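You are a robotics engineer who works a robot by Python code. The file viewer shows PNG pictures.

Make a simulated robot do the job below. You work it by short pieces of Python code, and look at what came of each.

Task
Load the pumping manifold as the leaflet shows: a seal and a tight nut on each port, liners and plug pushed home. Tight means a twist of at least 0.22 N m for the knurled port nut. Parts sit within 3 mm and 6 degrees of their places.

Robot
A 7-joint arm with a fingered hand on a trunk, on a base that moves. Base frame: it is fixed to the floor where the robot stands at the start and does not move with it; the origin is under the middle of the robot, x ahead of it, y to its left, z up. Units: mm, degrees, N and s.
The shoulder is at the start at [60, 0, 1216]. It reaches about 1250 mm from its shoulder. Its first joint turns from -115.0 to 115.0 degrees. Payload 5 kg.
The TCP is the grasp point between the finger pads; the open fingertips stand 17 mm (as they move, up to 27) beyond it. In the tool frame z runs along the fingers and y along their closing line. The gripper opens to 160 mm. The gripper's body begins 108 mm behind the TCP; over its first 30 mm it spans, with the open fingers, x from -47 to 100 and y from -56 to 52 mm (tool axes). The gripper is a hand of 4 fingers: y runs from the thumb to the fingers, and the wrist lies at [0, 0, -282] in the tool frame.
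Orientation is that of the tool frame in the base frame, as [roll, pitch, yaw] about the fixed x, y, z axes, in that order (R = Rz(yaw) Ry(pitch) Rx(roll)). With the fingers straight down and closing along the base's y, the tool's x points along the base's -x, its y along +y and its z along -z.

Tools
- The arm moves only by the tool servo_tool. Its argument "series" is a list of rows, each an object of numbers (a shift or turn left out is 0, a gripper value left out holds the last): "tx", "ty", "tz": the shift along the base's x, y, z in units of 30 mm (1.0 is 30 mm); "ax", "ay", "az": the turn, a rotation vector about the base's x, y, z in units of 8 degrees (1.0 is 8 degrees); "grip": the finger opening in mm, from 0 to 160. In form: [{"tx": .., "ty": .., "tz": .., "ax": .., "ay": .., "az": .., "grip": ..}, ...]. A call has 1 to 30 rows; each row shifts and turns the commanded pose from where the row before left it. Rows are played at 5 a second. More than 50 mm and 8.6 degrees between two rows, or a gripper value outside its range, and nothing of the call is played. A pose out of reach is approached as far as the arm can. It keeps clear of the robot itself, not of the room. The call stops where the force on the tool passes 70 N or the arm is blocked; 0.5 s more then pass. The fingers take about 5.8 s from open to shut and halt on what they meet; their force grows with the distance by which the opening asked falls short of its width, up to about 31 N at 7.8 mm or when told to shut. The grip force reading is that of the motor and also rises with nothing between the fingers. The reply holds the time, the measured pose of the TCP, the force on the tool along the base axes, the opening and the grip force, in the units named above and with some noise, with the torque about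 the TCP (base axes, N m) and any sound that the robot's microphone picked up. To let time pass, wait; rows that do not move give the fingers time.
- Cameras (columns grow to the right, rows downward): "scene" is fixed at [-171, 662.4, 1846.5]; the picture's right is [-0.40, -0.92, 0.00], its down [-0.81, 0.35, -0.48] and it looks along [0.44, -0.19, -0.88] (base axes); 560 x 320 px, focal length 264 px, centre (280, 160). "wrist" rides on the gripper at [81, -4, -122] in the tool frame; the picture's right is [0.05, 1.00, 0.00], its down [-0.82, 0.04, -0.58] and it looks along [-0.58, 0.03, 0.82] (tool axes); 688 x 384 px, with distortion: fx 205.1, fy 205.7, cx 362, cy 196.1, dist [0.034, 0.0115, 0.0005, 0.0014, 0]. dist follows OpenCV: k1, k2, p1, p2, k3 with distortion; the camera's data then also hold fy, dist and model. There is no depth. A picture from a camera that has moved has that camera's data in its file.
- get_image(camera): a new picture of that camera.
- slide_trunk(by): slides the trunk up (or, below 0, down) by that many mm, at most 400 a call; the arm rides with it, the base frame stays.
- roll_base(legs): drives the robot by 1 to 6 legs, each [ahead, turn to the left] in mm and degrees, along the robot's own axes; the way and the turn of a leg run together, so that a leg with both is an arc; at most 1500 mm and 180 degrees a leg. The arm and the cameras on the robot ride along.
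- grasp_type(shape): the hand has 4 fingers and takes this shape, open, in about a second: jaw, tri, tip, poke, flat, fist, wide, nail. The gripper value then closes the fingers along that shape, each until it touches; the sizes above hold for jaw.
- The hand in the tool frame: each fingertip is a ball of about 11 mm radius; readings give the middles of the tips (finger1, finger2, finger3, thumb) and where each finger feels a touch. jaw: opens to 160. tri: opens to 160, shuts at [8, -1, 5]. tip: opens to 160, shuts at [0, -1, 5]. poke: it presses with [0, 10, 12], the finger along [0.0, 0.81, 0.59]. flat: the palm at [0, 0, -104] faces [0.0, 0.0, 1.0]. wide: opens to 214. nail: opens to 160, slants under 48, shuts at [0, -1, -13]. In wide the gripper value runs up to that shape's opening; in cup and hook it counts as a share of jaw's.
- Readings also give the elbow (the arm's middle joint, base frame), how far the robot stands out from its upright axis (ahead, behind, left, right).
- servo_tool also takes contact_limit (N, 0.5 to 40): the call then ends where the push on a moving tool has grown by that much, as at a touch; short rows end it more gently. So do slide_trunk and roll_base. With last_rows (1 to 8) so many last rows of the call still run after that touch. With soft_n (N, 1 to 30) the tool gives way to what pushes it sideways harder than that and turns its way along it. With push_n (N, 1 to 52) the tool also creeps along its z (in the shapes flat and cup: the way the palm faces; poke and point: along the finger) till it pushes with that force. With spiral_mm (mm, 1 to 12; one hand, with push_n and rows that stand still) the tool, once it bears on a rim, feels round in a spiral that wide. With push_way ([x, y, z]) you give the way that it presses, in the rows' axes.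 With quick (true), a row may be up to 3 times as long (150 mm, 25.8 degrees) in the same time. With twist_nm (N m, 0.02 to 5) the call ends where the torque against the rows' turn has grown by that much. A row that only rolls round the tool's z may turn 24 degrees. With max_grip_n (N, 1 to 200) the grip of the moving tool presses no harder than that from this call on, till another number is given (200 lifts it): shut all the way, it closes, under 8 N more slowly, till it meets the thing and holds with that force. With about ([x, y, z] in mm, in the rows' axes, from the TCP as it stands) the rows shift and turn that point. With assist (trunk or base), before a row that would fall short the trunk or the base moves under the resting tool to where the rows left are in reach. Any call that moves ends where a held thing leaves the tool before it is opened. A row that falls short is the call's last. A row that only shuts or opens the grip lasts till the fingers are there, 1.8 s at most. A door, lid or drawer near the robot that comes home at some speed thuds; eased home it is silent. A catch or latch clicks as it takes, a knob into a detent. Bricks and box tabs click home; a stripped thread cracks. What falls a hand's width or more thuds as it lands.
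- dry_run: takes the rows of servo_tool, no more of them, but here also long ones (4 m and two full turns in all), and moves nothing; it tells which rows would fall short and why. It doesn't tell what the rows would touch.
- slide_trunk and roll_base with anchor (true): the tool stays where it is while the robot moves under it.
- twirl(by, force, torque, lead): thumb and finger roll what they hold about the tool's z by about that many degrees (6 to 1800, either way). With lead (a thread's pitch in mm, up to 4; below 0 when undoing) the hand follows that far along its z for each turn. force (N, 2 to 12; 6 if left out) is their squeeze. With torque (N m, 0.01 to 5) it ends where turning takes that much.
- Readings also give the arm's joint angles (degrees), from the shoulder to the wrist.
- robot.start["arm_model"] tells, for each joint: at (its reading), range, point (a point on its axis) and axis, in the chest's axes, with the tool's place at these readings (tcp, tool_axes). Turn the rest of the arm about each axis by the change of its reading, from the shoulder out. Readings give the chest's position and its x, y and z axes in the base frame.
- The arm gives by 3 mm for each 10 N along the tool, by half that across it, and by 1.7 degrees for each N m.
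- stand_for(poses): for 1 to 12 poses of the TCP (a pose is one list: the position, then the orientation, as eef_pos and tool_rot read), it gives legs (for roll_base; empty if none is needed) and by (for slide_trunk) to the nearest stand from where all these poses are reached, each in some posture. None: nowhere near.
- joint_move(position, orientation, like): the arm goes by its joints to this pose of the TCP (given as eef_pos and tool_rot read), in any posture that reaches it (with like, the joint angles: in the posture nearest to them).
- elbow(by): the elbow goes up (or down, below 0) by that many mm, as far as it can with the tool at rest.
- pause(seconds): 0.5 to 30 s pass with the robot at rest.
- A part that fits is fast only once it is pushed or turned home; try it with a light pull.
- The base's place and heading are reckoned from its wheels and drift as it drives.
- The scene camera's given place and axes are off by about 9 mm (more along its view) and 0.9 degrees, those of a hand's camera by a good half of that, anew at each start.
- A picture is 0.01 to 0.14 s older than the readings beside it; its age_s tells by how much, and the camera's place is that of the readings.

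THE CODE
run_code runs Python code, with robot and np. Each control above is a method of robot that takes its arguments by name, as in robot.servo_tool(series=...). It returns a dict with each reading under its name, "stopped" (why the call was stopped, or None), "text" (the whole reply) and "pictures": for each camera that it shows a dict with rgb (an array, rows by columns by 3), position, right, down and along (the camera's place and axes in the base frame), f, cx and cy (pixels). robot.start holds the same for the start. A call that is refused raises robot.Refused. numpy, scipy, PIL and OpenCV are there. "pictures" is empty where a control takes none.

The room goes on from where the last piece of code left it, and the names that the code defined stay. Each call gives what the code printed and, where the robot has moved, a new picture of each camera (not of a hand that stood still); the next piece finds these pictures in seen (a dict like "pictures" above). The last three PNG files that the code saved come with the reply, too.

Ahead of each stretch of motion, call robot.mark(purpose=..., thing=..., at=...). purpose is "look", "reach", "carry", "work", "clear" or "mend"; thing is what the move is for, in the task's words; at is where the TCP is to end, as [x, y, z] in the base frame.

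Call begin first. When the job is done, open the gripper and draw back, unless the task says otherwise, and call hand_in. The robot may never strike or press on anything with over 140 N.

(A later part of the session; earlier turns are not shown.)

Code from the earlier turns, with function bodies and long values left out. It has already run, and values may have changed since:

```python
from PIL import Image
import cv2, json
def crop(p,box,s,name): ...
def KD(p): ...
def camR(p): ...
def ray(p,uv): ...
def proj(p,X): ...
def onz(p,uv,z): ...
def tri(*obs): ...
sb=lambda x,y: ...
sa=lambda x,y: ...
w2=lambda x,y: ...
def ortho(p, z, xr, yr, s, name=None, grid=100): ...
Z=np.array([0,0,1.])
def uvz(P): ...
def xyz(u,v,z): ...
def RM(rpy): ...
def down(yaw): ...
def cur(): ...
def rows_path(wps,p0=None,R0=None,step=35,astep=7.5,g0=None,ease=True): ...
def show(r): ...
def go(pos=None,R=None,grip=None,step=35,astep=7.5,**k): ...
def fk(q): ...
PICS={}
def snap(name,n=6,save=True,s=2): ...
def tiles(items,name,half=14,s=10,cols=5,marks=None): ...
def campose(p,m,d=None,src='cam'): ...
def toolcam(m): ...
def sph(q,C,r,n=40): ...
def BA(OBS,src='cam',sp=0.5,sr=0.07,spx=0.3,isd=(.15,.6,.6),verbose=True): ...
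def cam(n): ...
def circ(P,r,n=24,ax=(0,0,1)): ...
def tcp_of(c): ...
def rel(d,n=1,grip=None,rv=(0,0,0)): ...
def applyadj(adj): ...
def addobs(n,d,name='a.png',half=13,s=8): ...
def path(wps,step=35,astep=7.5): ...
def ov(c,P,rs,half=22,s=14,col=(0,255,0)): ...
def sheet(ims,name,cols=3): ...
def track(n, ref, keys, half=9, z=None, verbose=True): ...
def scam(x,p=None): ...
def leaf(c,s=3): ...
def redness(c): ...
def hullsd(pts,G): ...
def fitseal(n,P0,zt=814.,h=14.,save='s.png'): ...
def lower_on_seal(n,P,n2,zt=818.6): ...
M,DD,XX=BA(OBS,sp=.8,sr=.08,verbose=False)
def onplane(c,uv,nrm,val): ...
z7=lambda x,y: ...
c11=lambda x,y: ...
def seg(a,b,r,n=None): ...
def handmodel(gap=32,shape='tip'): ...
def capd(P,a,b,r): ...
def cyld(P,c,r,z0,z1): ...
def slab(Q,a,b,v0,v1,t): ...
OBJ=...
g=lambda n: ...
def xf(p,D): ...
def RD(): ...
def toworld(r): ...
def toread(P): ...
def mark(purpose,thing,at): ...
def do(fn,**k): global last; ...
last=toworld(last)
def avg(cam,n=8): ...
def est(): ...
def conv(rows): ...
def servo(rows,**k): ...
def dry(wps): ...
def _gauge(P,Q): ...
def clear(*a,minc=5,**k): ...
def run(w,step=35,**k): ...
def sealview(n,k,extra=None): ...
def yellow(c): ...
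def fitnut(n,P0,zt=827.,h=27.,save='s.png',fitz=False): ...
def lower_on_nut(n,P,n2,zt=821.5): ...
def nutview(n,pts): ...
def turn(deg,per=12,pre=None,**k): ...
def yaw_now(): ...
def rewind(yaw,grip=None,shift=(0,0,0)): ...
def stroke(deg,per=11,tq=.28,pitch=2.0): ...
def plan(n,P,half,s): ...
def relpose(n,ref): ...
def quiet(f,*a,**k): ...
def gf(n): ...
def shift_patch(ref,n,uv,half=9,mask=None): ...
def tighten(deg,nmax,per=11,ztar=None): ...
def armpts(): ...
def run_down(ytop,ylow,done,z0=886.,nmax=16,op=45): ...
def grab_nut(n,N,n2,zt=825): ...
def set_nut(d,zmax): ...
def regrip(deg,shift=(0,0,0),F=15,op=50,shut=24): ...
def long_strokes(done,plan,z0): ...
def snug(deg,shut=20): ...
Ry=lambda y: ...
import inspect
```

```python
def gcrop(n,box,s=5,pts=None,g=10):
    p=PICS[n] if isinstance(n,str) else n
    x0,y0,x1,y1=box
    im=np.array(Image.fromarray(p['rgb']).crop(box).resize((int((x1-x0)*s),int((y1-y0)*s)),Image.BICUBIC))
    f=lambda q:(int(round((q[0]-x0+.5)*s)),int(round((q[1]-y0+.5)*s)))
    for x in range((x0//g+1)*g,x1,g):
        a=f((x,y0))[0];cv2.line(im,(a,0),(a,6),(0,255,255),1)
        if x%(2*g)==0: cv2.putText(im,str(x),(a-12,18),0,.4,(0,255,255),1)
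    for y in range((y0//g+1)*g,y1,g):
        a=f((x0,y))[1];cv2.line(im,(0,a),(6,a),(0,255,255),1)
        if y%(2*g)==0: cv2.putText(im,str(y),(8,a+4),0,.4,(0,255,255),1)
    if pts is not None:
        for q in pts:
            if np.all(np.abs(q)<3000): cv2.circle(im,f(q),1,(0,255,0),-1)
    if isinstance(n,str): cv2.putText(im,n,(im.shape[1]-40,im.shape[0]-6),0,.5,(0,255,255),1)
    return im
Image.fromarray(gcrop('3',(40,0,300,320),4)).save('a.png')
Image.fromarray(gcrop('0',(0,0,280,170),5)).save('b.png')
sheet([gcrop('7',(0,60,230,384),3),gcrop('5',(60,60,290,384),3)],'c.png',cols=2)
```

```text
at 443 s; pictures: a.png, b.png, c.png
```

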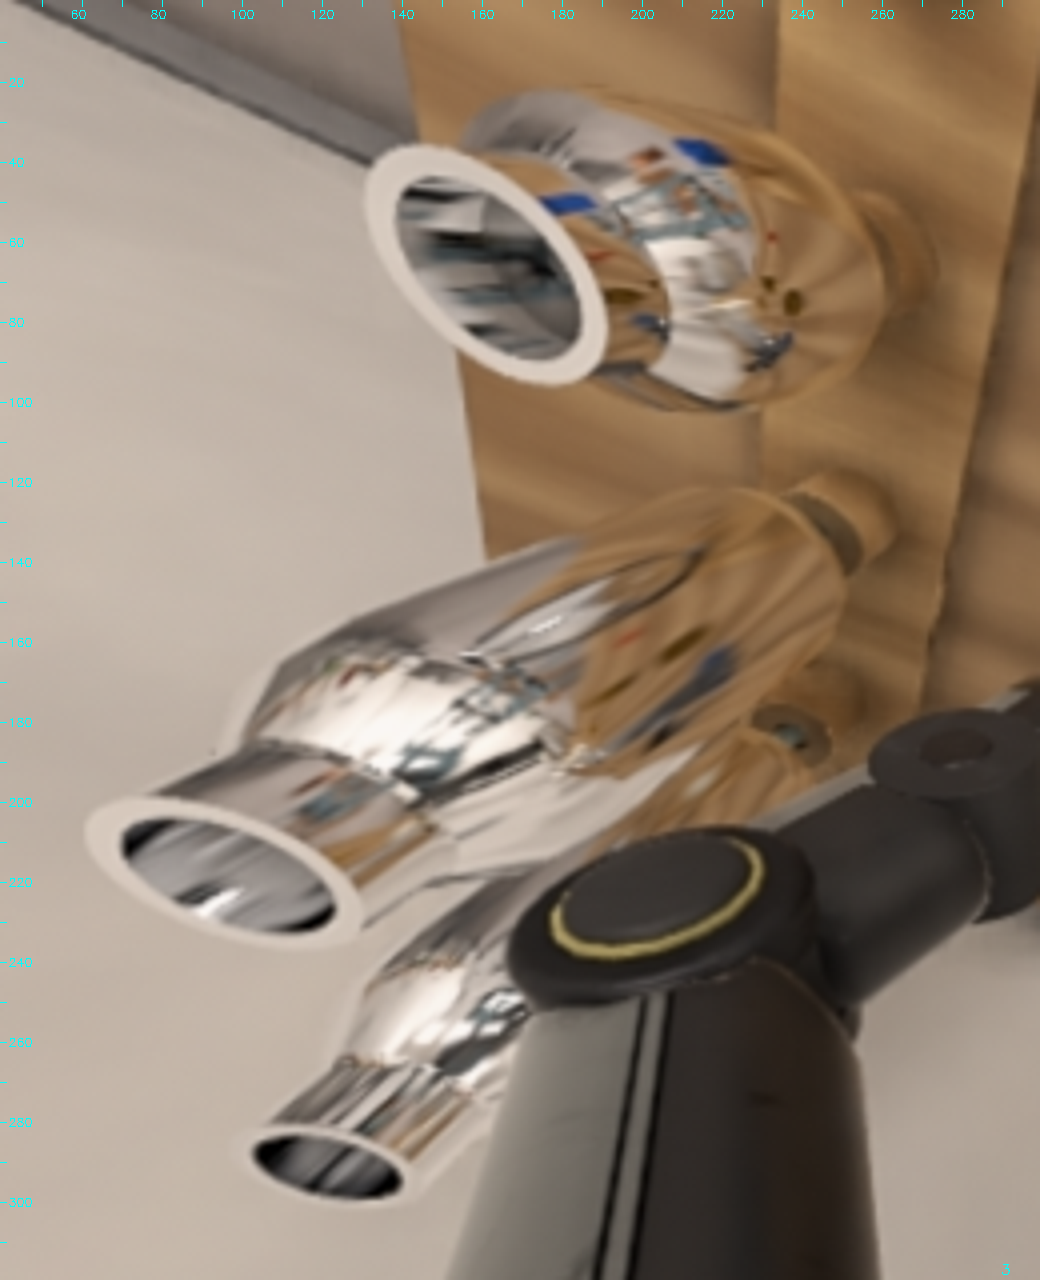

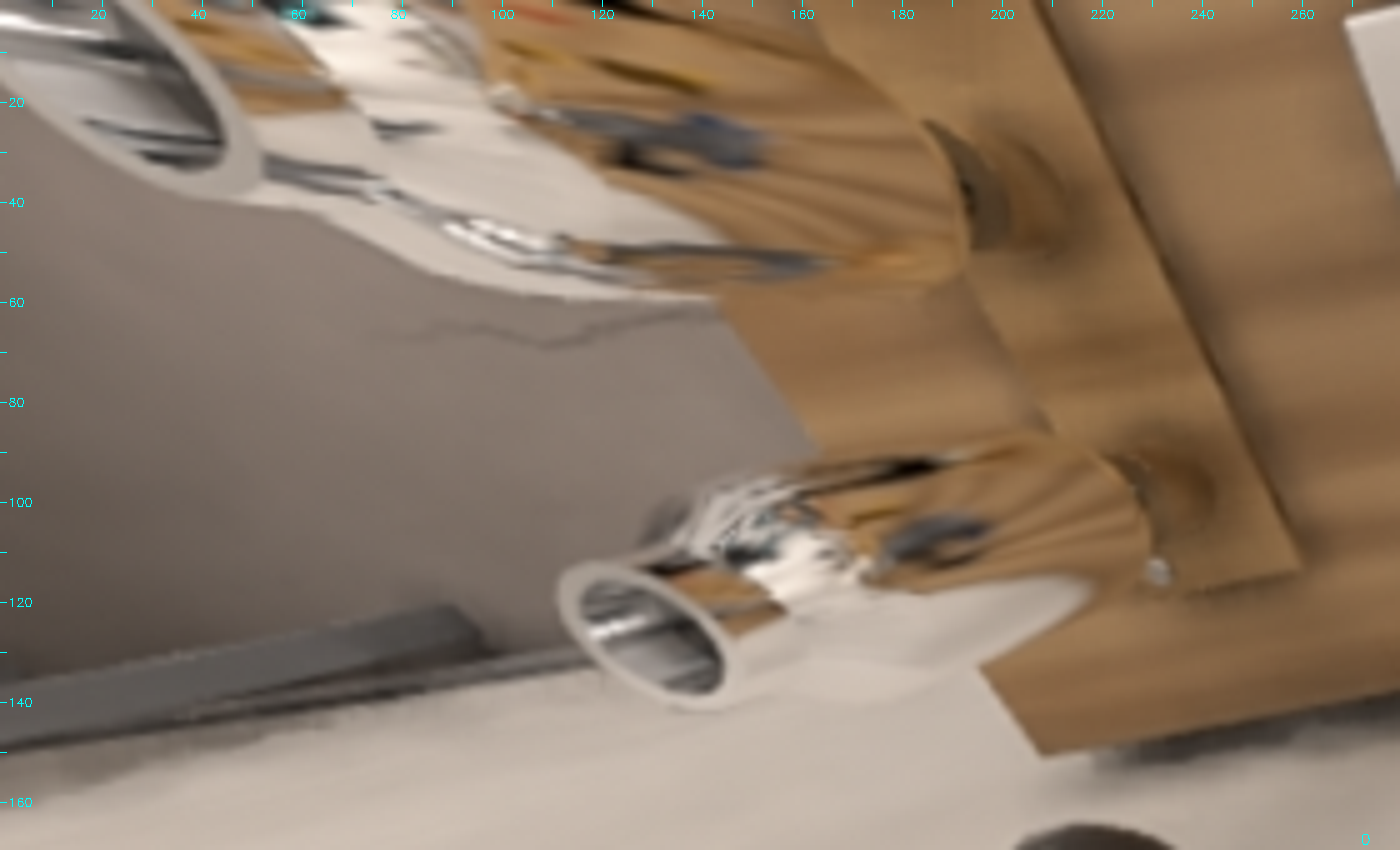

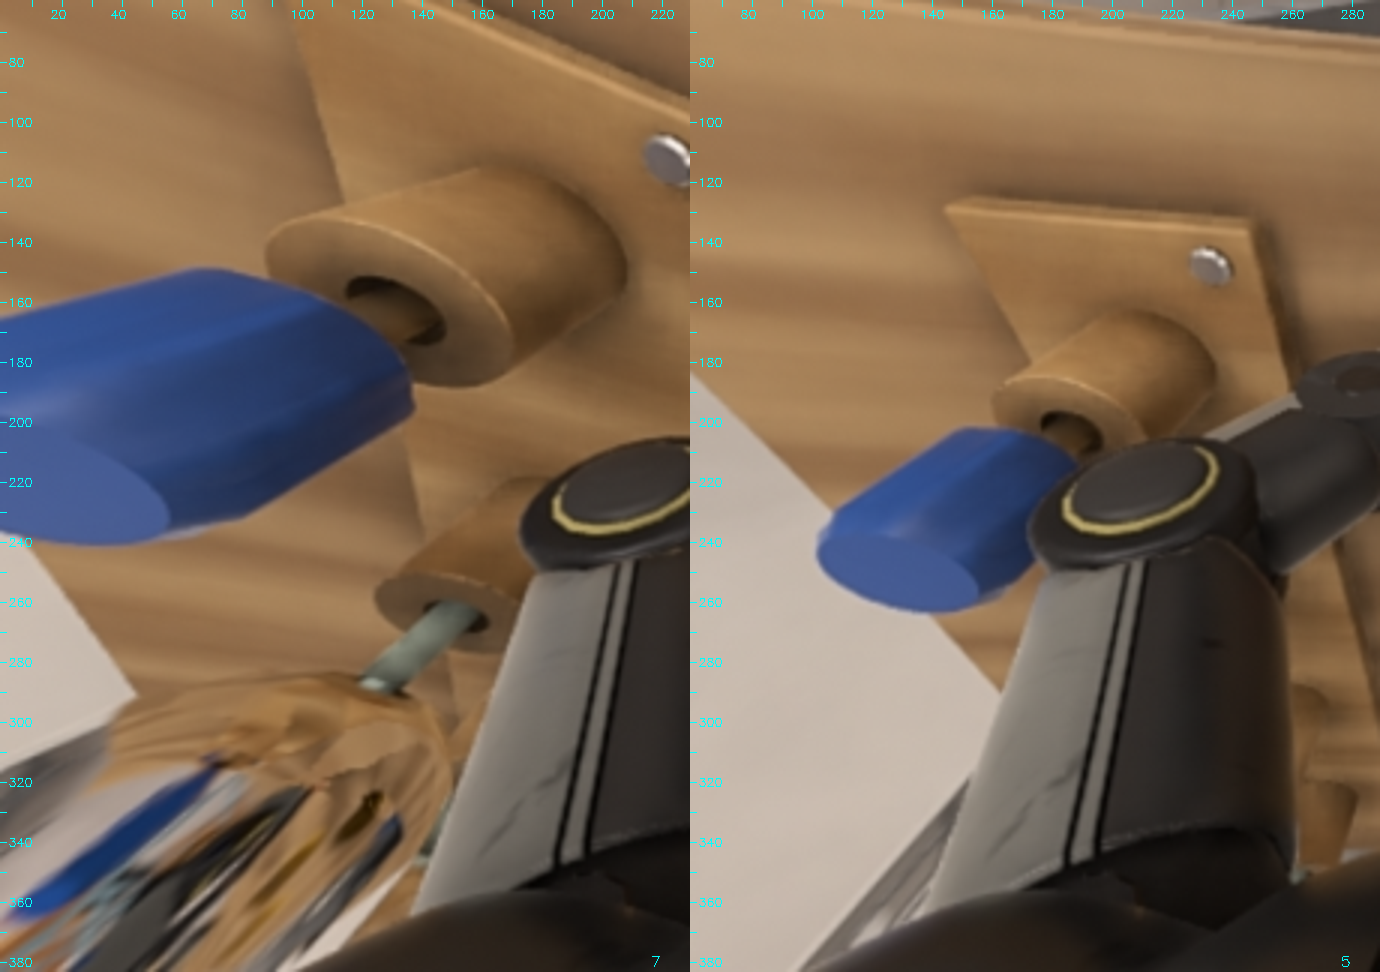

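```python
sheet([gcrop('70',(0,0,220,360),3),gcrop('9',(0,0,220,360),3)],'a.png',cols=2)
sheet([gcrop('72',(520,0,688,240),4),gcrop('74',(520,90,688,330),4)],'b.png',cols=2)
sheet([gcrop('76',(260,220,430,380),4),gcrop('4',(170,60,340,220),4),gcrop('15',(0,20,170,180),4),gcrop('15',(0,150,170,310),4)],'c.png',cols=2)
```

```text
at 443 s; pictures: a.png, b.png, c.png
```

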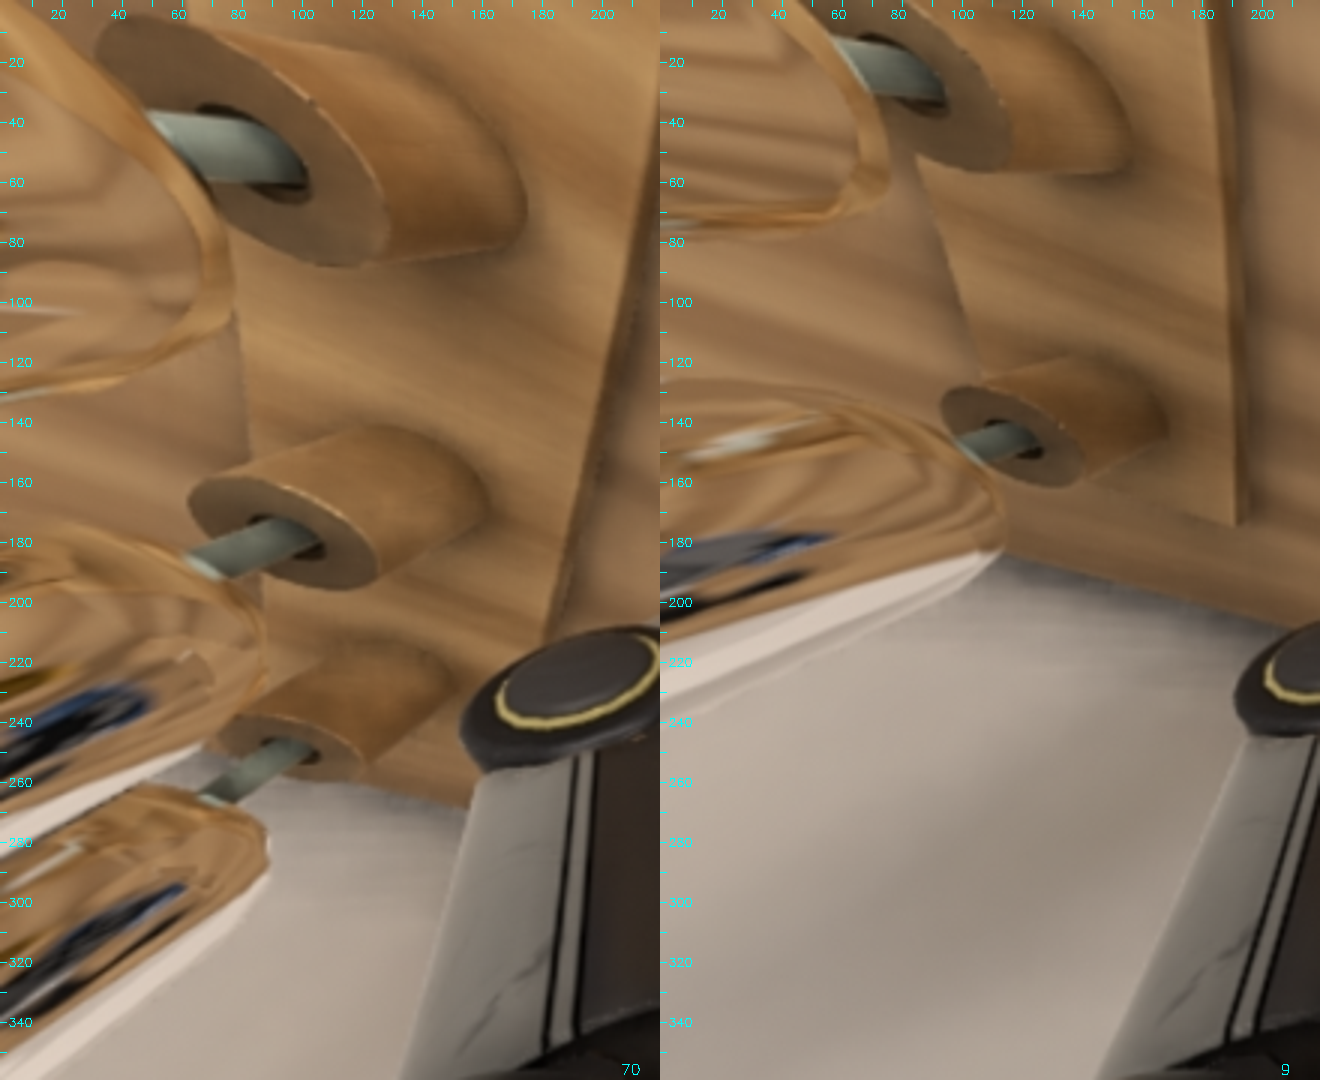

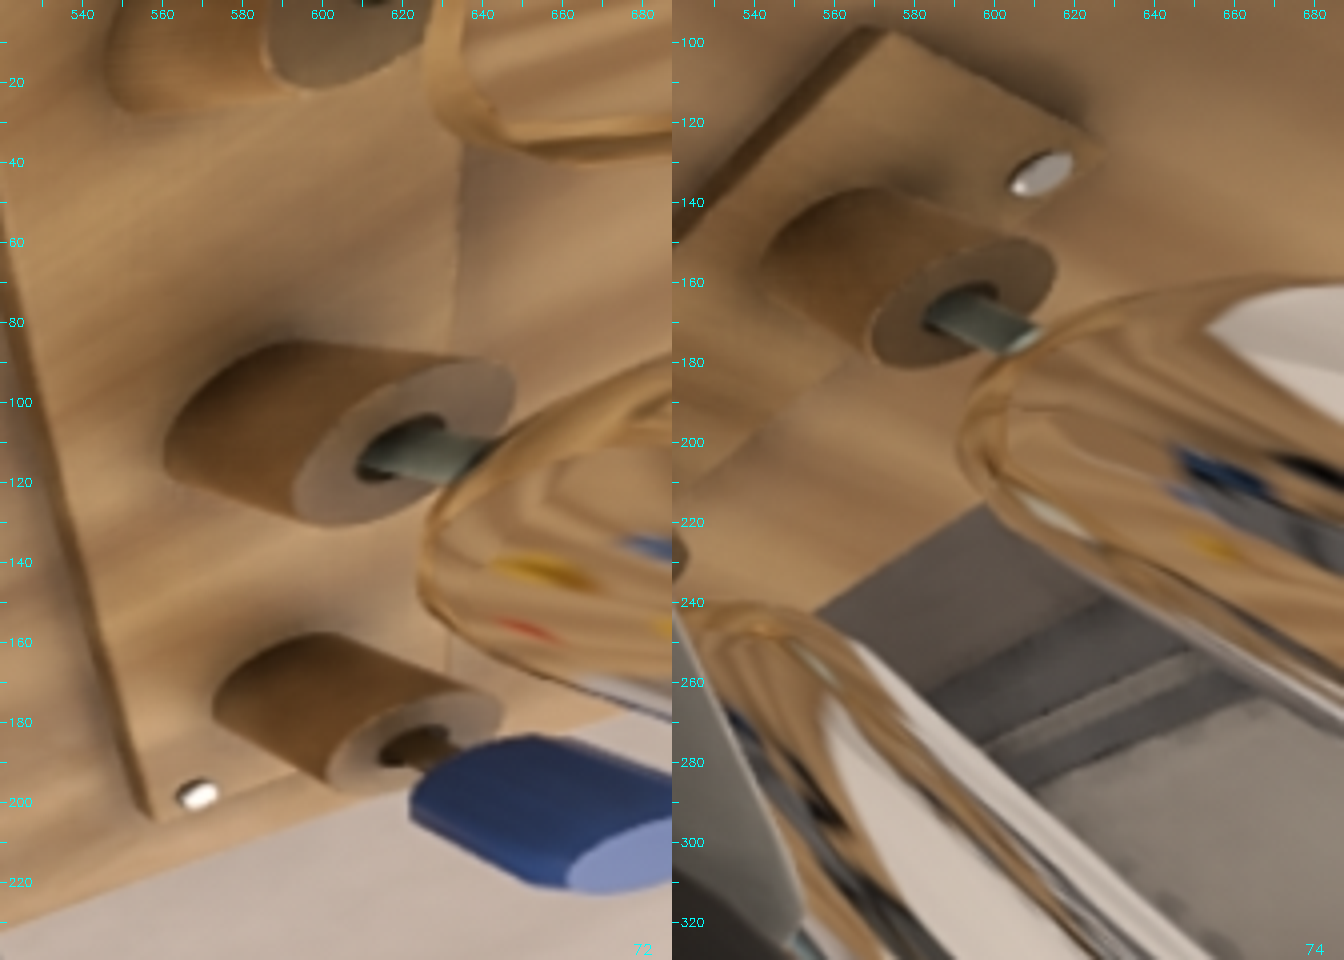

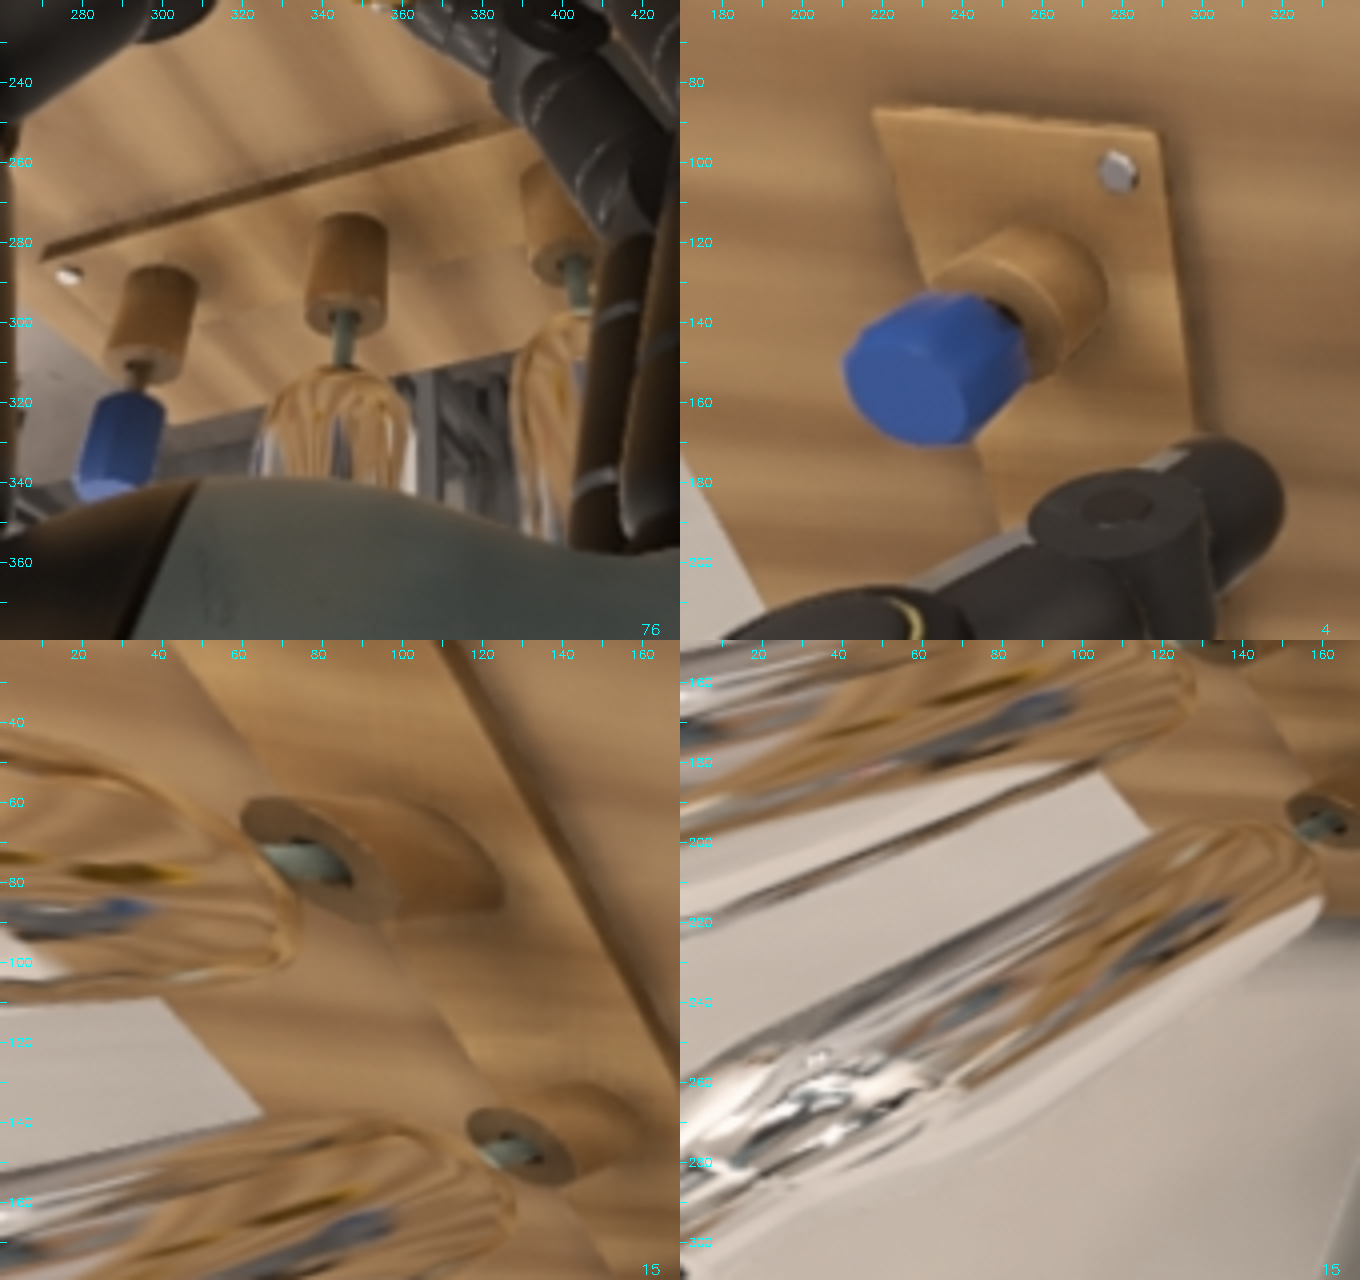

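```python
obs={'sL3':[('70',(84.2,50.5)),('72',(619.5,111.5)),('76',(346,298.5)),('15',(79,75)),('7',(151.5,264.8))],
'sL2':[('70',(94.8,178.5)),('9',(80.5,24.2)),('76',(402.5,285)),('15',(129.5,146.3))],
'sL1':[('70',(95.8,249.5)),('9',(117.5,145.8)),('74',(591.5,166.5))],
'splug':[('72',(622.8,186)),('76',(294,311)),('7',(131.5,163.2)),('5',(186.5,203.5))],
'tplug':[('5',(128.8,250.5)),('4',(226,157.5)),('76',(285,342.5))],
'tL1':[('3',(121.5,291.3)),('0',(129.9,126.9))]}
RK={}
for k,o in obs.items():
    P,res=tri(*[(cam(n),np.array(uv)) for n,uv in o]);RK[k]=P;print(k,P,uvz(P),res)
for k,uv in [('L3',(161.8,66.5)),('L2',(96.8,218.3)),('L1',(121.5,291.3))]:
    o,d=ray(cam('3'),np.array(uv));S=RK['s'+k];t=((S-o)[:2]@d[:2])/(d[:2]@d[:2]);P=o+t*d;print(k,P,uvz(P),P-S)
```

```text
sL3 [ 508.26 -106.39  841.71] [ 463.4  -234.31  841.71] [array([2.6, 0.2]), array([-3.4,  1.3]), array([0.7, 0.8]), array([-0.3,  0. ]), array([-1.6, -0. ])]
sL2 [593.97 -83.62 842.09] [ 552.08 -234.5   842.09] [array([3., 0.]), array([ 0.1, -1.4]), array([0.9, 0.8]), array([-0.1, -0.1])]
sL1 [681.03 -62.47 842.31] [ 641.66 -236.6   842.31] [array([0.4, 0.6]), array([-1.6, -0.9]), array([-0.4, -0.6])]
splug [ 421.11 -127.67  841.93] [ 373.72 -232.31  841.93] [array([-3.4,  1. ]), array([1. , 0.8]), array([-1.4, -0.9]), array([-0.1, -0.3])]
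tplug [ 419.38 -126.39  883.99] [ 372.38 -230.63  883.99] [array([ 1.4, -1.1]), array([ 0.7, -0.2]), array([0.2, 0.9])]
tL1 [ 681.18  -66.61 1025.49] [ 640.73 -240.64 1025.49] [array([-0.4,  0.1]), array([ 0.2, -0.1])]
L3 [ 506.24 -108.28  967.54] [ 460.97 -235.62  967.54] [ -2.02  -1.89 125.83]
L2 [ 592.13  -87.86 1026.65] [ 549.21 -238.12 1026.65] [ -1.84  -4.24 184.56]
L1 [ 680.24  -66.3  1025.73] [ 639.9  -240.1  1025.73] [ -0.8   -3.83 183.42]
at 443 s; pictures: none, as the robot has not moved
```

```python
RK['tL3']=np.array([506.2,-108.3,967.5]);RK['tL2']=np.array([592.1,-87.9,1026.6]);RK['tL1']=np.array([680.6,-66.4,1025.7])
def linerpts(S,T,prof,n=48):
    a=(T-S)/np.linalg.norm(T-S);out=[]
    for ref,h,r in prof:
        C=(T if ref=='t' else S)+a*h;out.append(circ(C,r,n))
    return np.vstack(out)
prof=[('t',0,15),('t',0,19.5),('t',-22,19.5),('t',-48,29),('s',45,29),('s',22,4),('s',0,5.5),('s',0,15),('s',-34,15)]
def lp(n):
    c=cam(n);P=np.vstack([linerpts(RK['s'+k],RK['t'+k],prof) for k in ('L1','L2','L3')]+[linerpts(RK['splug'],RK['tplug'],[('t',0,11),('t',-3,13),('t',-30,13),('s',0,5.5),('s',0,15),('s',-34,15)])])
    P=P[(P-c['position'])@c['along']>15];return proj(c,P)
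Image.fromarray(gcrop('3',(40,0,300,320),4,lp('3'))).save('a.png')
sheet([gcrop('70',(0,0,220,360),3,lp('70')),gcrop('7',(0,24,220,384),3,lp('7'))],'b.png',cols=2)
sheet([gcrop('76',(260,220,430,380),4,lp('76')),gcrop('4',(170,60,340,220),4,lp('4')),gcrop('5',(80,130,250,290),4,lp('5')),gcrop('0',(90,10,260,170),4,lp('0'))],'c.png',cols=2)
```

```text
at 443 s; pictures: a.png, b.png, c.png
```

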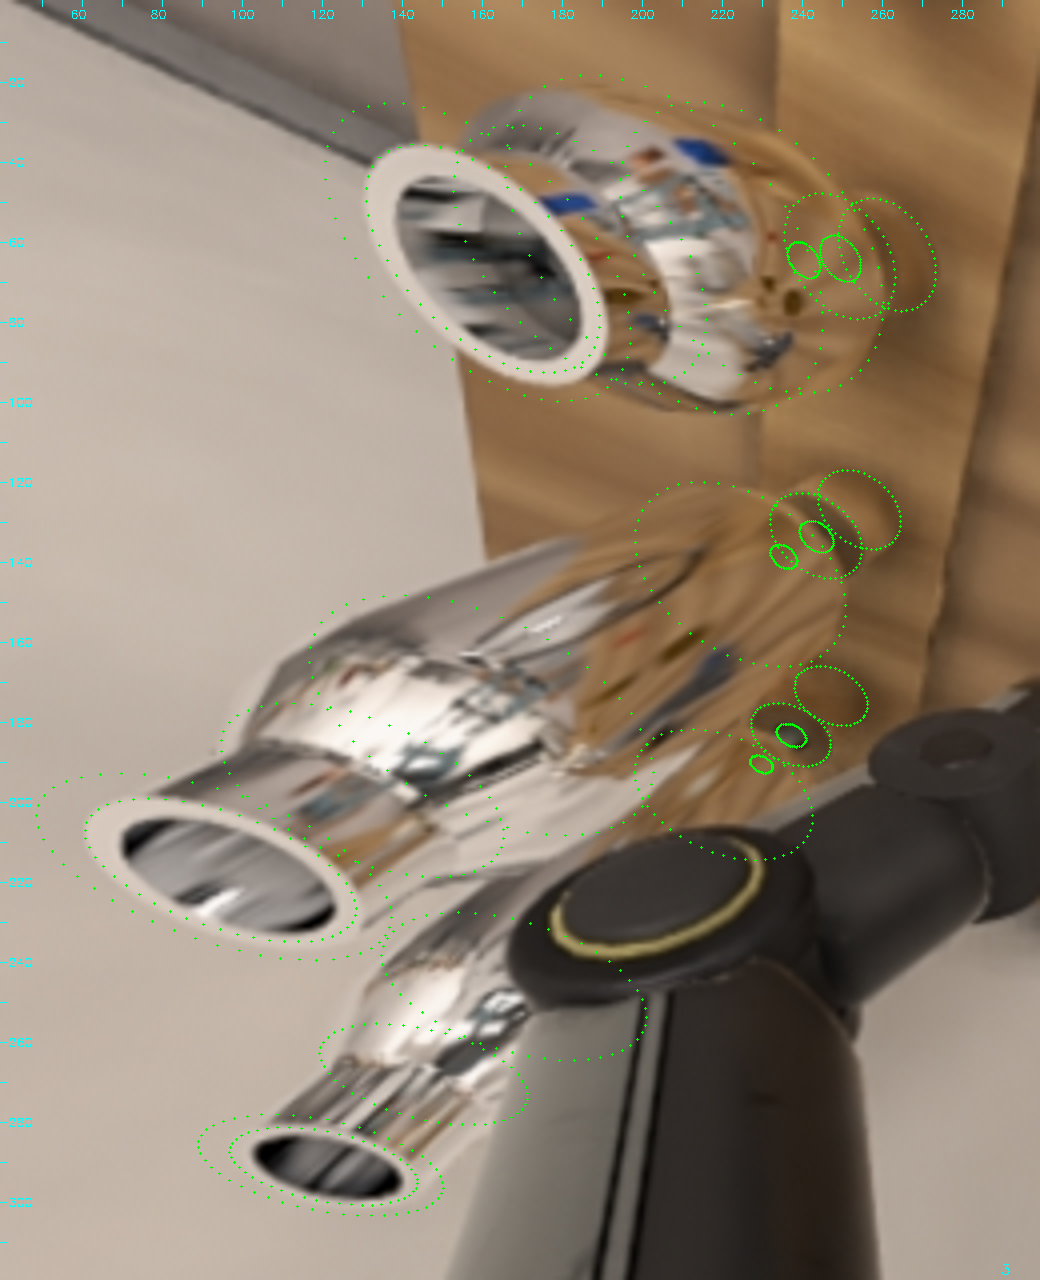

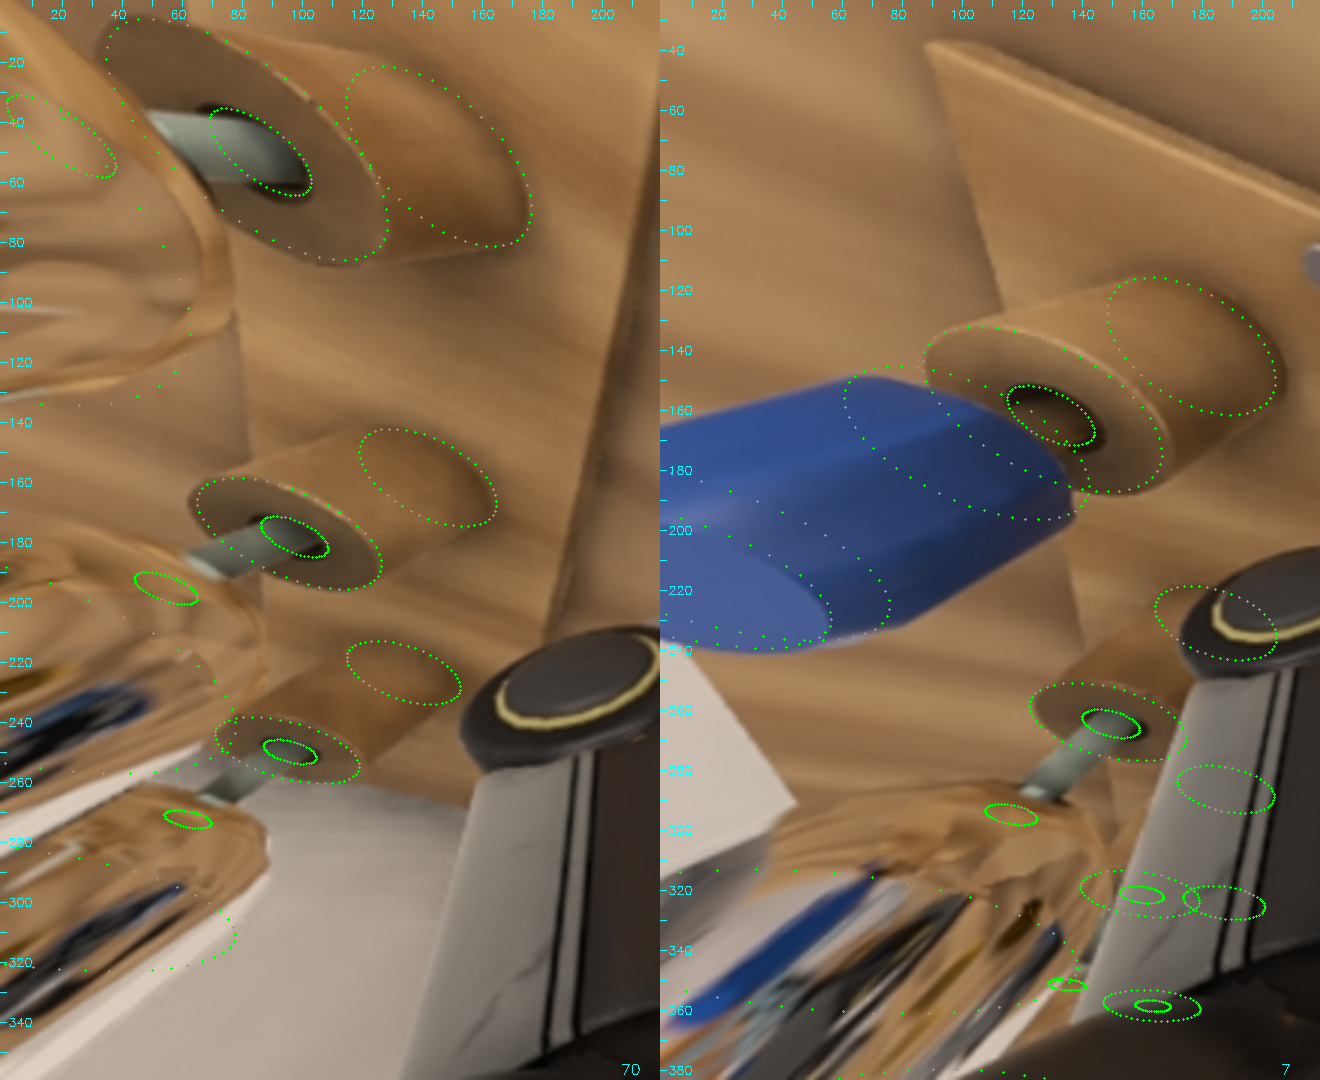

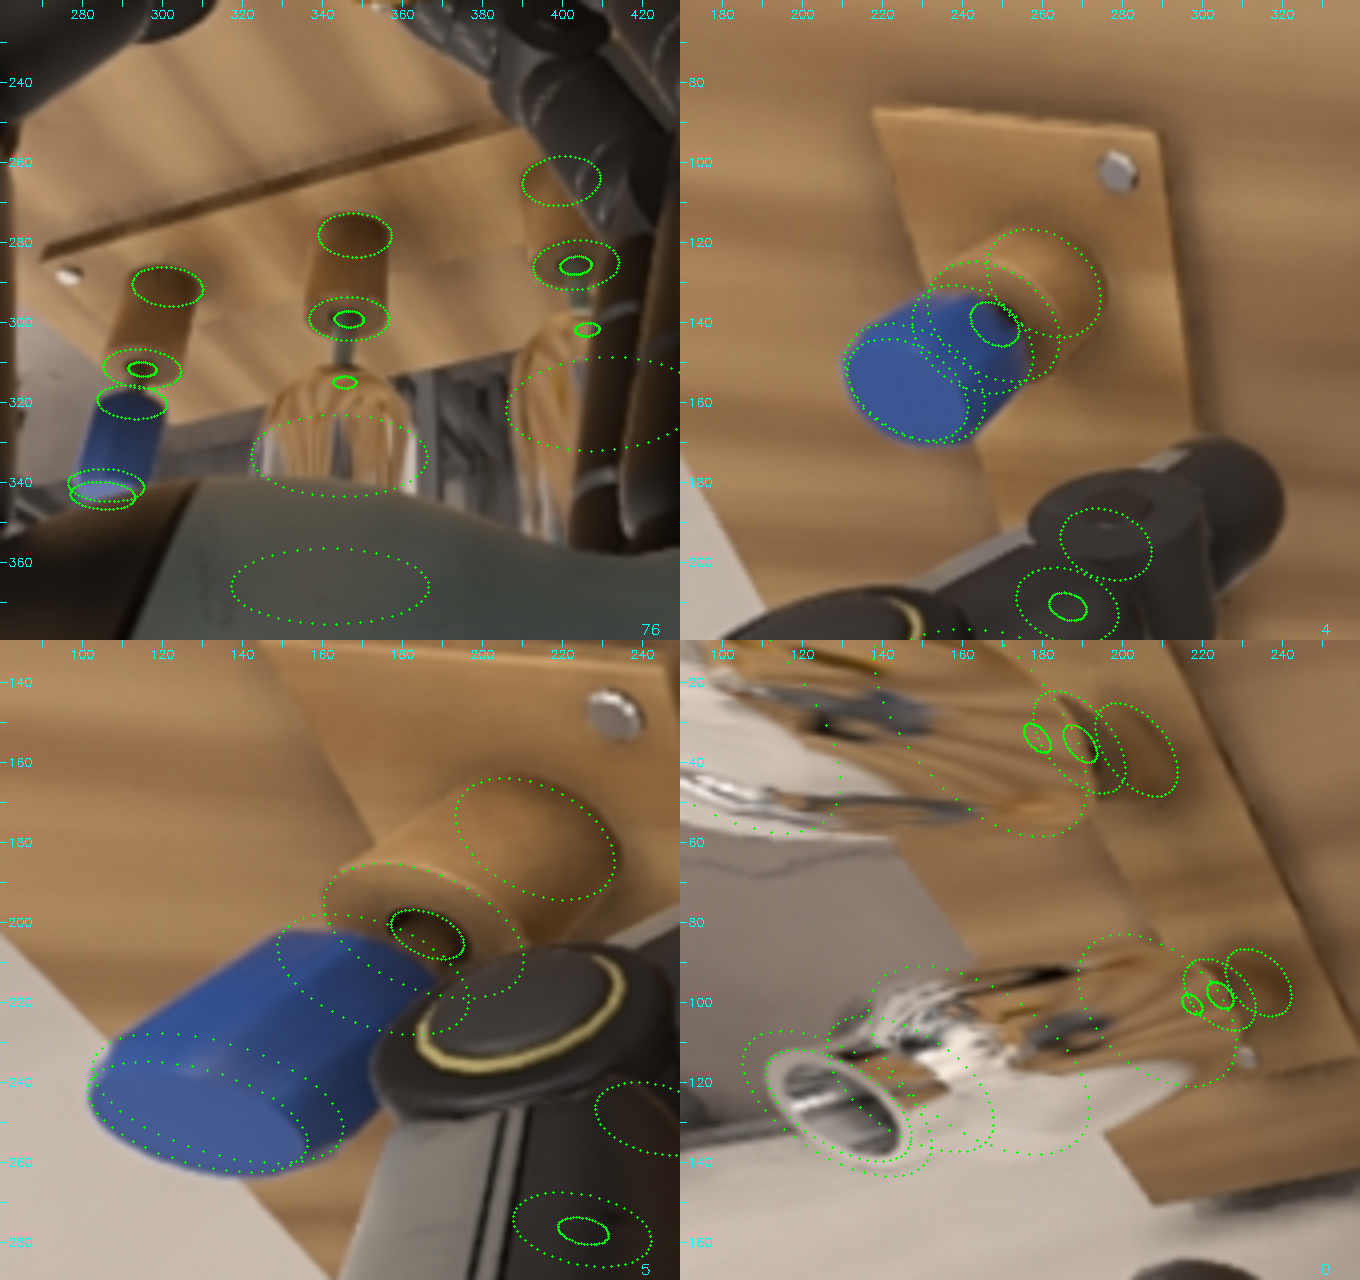

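```python
for k in ('L1','L2','L3'):
    t=RK['t'+k];s=RK['s'+k]
    OBJ[k]=((t*.6+s*.4),29,860,t[2]-27);OBJ[k+'n']=(t,16.5,t[2]-27,t[2]+1);OBJ['s'+k]=(s,15,800,842)
OBJ['plug']=(RK['tplug'],13,850,885);OBJ['splug']=(RK['splug'],15,800,842)
T0,R0=est()
PL=RK['tplug']*.75+RK['splug']*.25
w=[(T0+[0,0,30],down(-98),52,15),(xyz(480,-70,940),down(-50),48),(xyz(385,-150,935),down(0),46),(xyz(369,-210,925),down(13),44,25),(PL*[1,1,0]+[0,0,912],down(14),44,15)]
print(clear(w,gap=52,shape='jaw',skip=('p4',)));print(dry(w));print(len(path(w)))
```

```text
clearance {'plug': (20.6, 'f2', 4, 1.0)}
True
every row is in reach
True
21
at 443 s; pictures: scene, wrist
```

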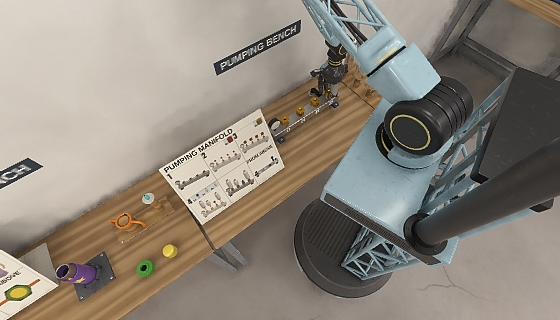

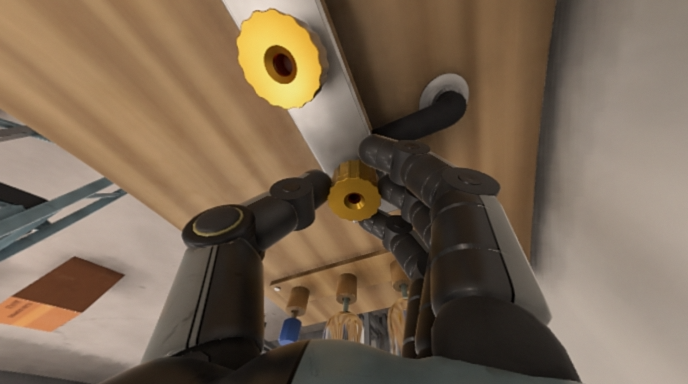

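```python
mark('clear','port nut',T0+[0,0,30])
servo(rel((0,0,0),1,grip=52))
assert last['finger_gap']>46
mark('reach','plug',PL*[1,1,0]+[0,0,877])
servo(path(w))
snap('77')
c=cam('77');sheet([ov(c,RK['tplug'],(10.5,12),s=9,half=24),ov(c,RK['splug'],(5.7,15),s=9,half=24),ov(c,XX['rscr'],(4,),s=9,half=24)],'b.png');print(tcp_of(c)[0])
```

```text
t: 445.0 | eef_pos: [546.6, 123.6, 885.1] | tool_rot: [180.0, 0.0, 78.8] | force: [0.2, -0.2, -0.2] | mean force: [-0.17, 0.99, -0.52] | ft_torque: [-0.01, 0.04, -0.01] | finger_gap: 52.7 | grasp_force: 0.1 | shape: jaw | fingertips: [[29.9, 35.7, 5.9], [0.2, 38.5, 5.9], [-30.9, 35.4, 6.2], [0.7, -39.3, 4.2]] | joint angles: [13.1, 65.5, -36.2, 117.1, -93.7, -32.6, 108.6] | joints allow a turn about the tool's z of: [60.0, -330.0]
   world [554.65 113.63 885.1 ] uvz [565.16 -33.8  885.1 ] yaw -101.9
t: 449.9 | eef_pos: [413.3, -119.5, 911.8] | tool_rot: [179.6, 0.0, -165.3] | force: [0.7, -0.8, 0.4] | ft_torque: [0.02, 0.02, 0.0] | finger_gap: 44.3 | grasp_force: 0.1 | shape: jaw | fingertips: [[29.7, 33.4, 5.1], [-0.3, 33.7, 6.4], [-30.7, 32.8, 6.2], [0.9, -34.5, 4.5]] | joint angles: [38.4, 65.5, -42.3, 119.8, -92.7, -37.9, -37.3] | joints allow a turn about the tool's z of: [210.0, -190.0]
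   world [ 418.22 -127.73  911.8 ] uvz [ 370.91 -231.62  911.8 ] yaw 14.0
[ 418.31 -129.42  911.65]
at 450 s; pictures: scene, wrist, w_77.png, b.png
```

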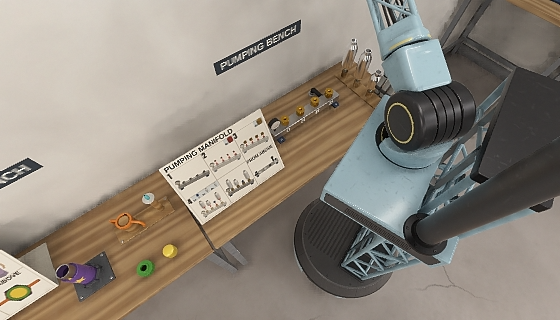

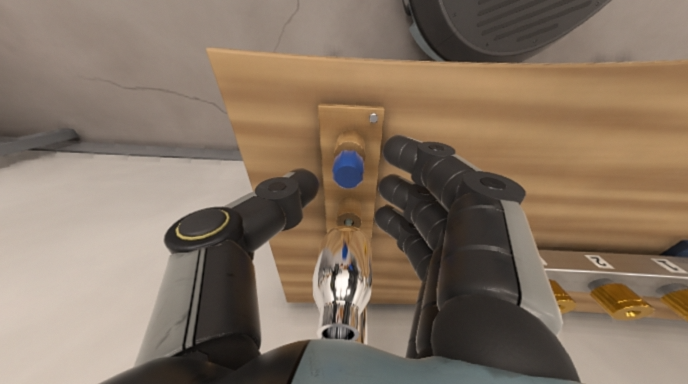

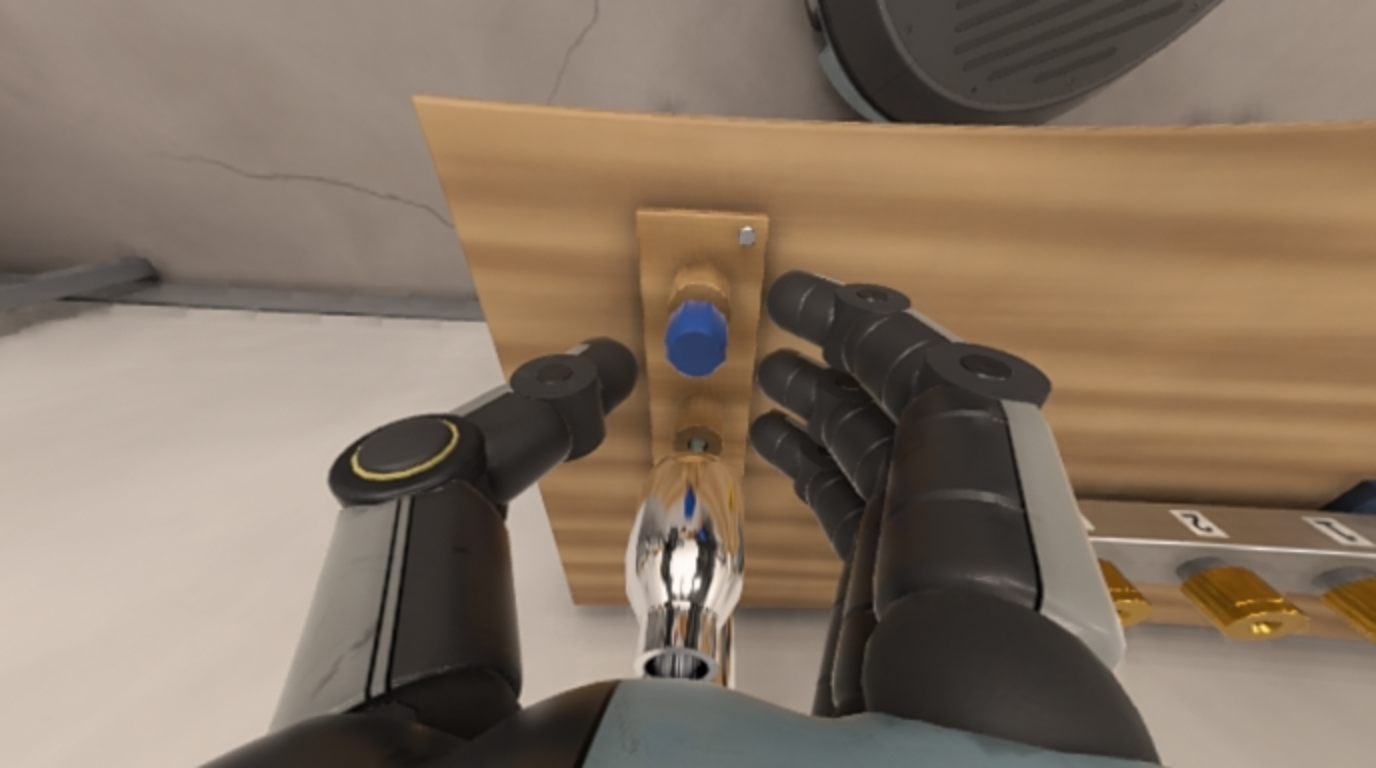

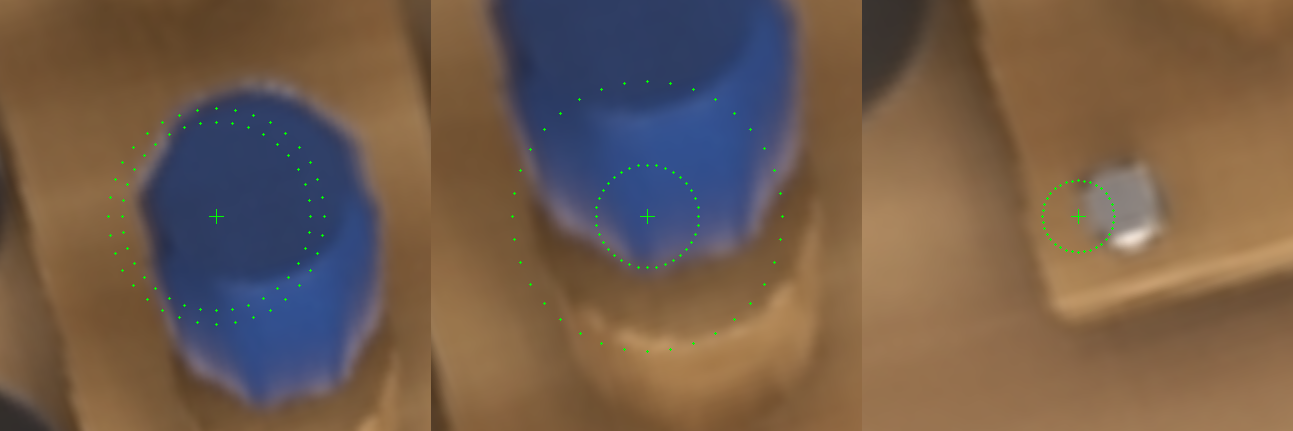

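```python
servo(rel((4,-.8,-16),1,rv=(0,0,3))+rel((0,0,-14),1,rv=(0,0,1))+rel((0,0,-5),1))
snap('78',save=False)
c=cam('78');sheet([ov(c,RK['tplug'],(10.5,12),s=9,half=24),ov(c,RK['splug'],(5.7,15),s=9,half=24),ov(c,XX['rscr'],(4,),s=9,half=24)],'b.png');print(tcp_of(c)[0])
```

```text
t: 450.7 | eef_pos: [417.1, -118.8, 876.9] | tool_rot: [-180.0, 0.2, -161.2] | force: [0.4, 0.1, -0.5] | ft_torque: [0.01, 0.01, 0.01] | finger_gap: 44.3 | grasp_force: 0.1 | shape: jaw | fingertips: [[29.7, 33.4, 5.1], [-0.3, 33.7, 6.4], [-30.7, 32.8, 6.2], [0.9, -34.5, 4.5]] | joint angles: [39.5, 68.6, -39.7, 117.9, -88.6, -36.7, -43.5] | joints allow a turn about the tool's z of: [210.0, -130.0]
   world [ 422.03 -127.08  876.9 ] uvz [ 374.76 -231.98  876.9 ] yaw 18.1
[ 422.12 -127.97  876.85]
at 451 s; pictures: scene, wrist, b.png
```

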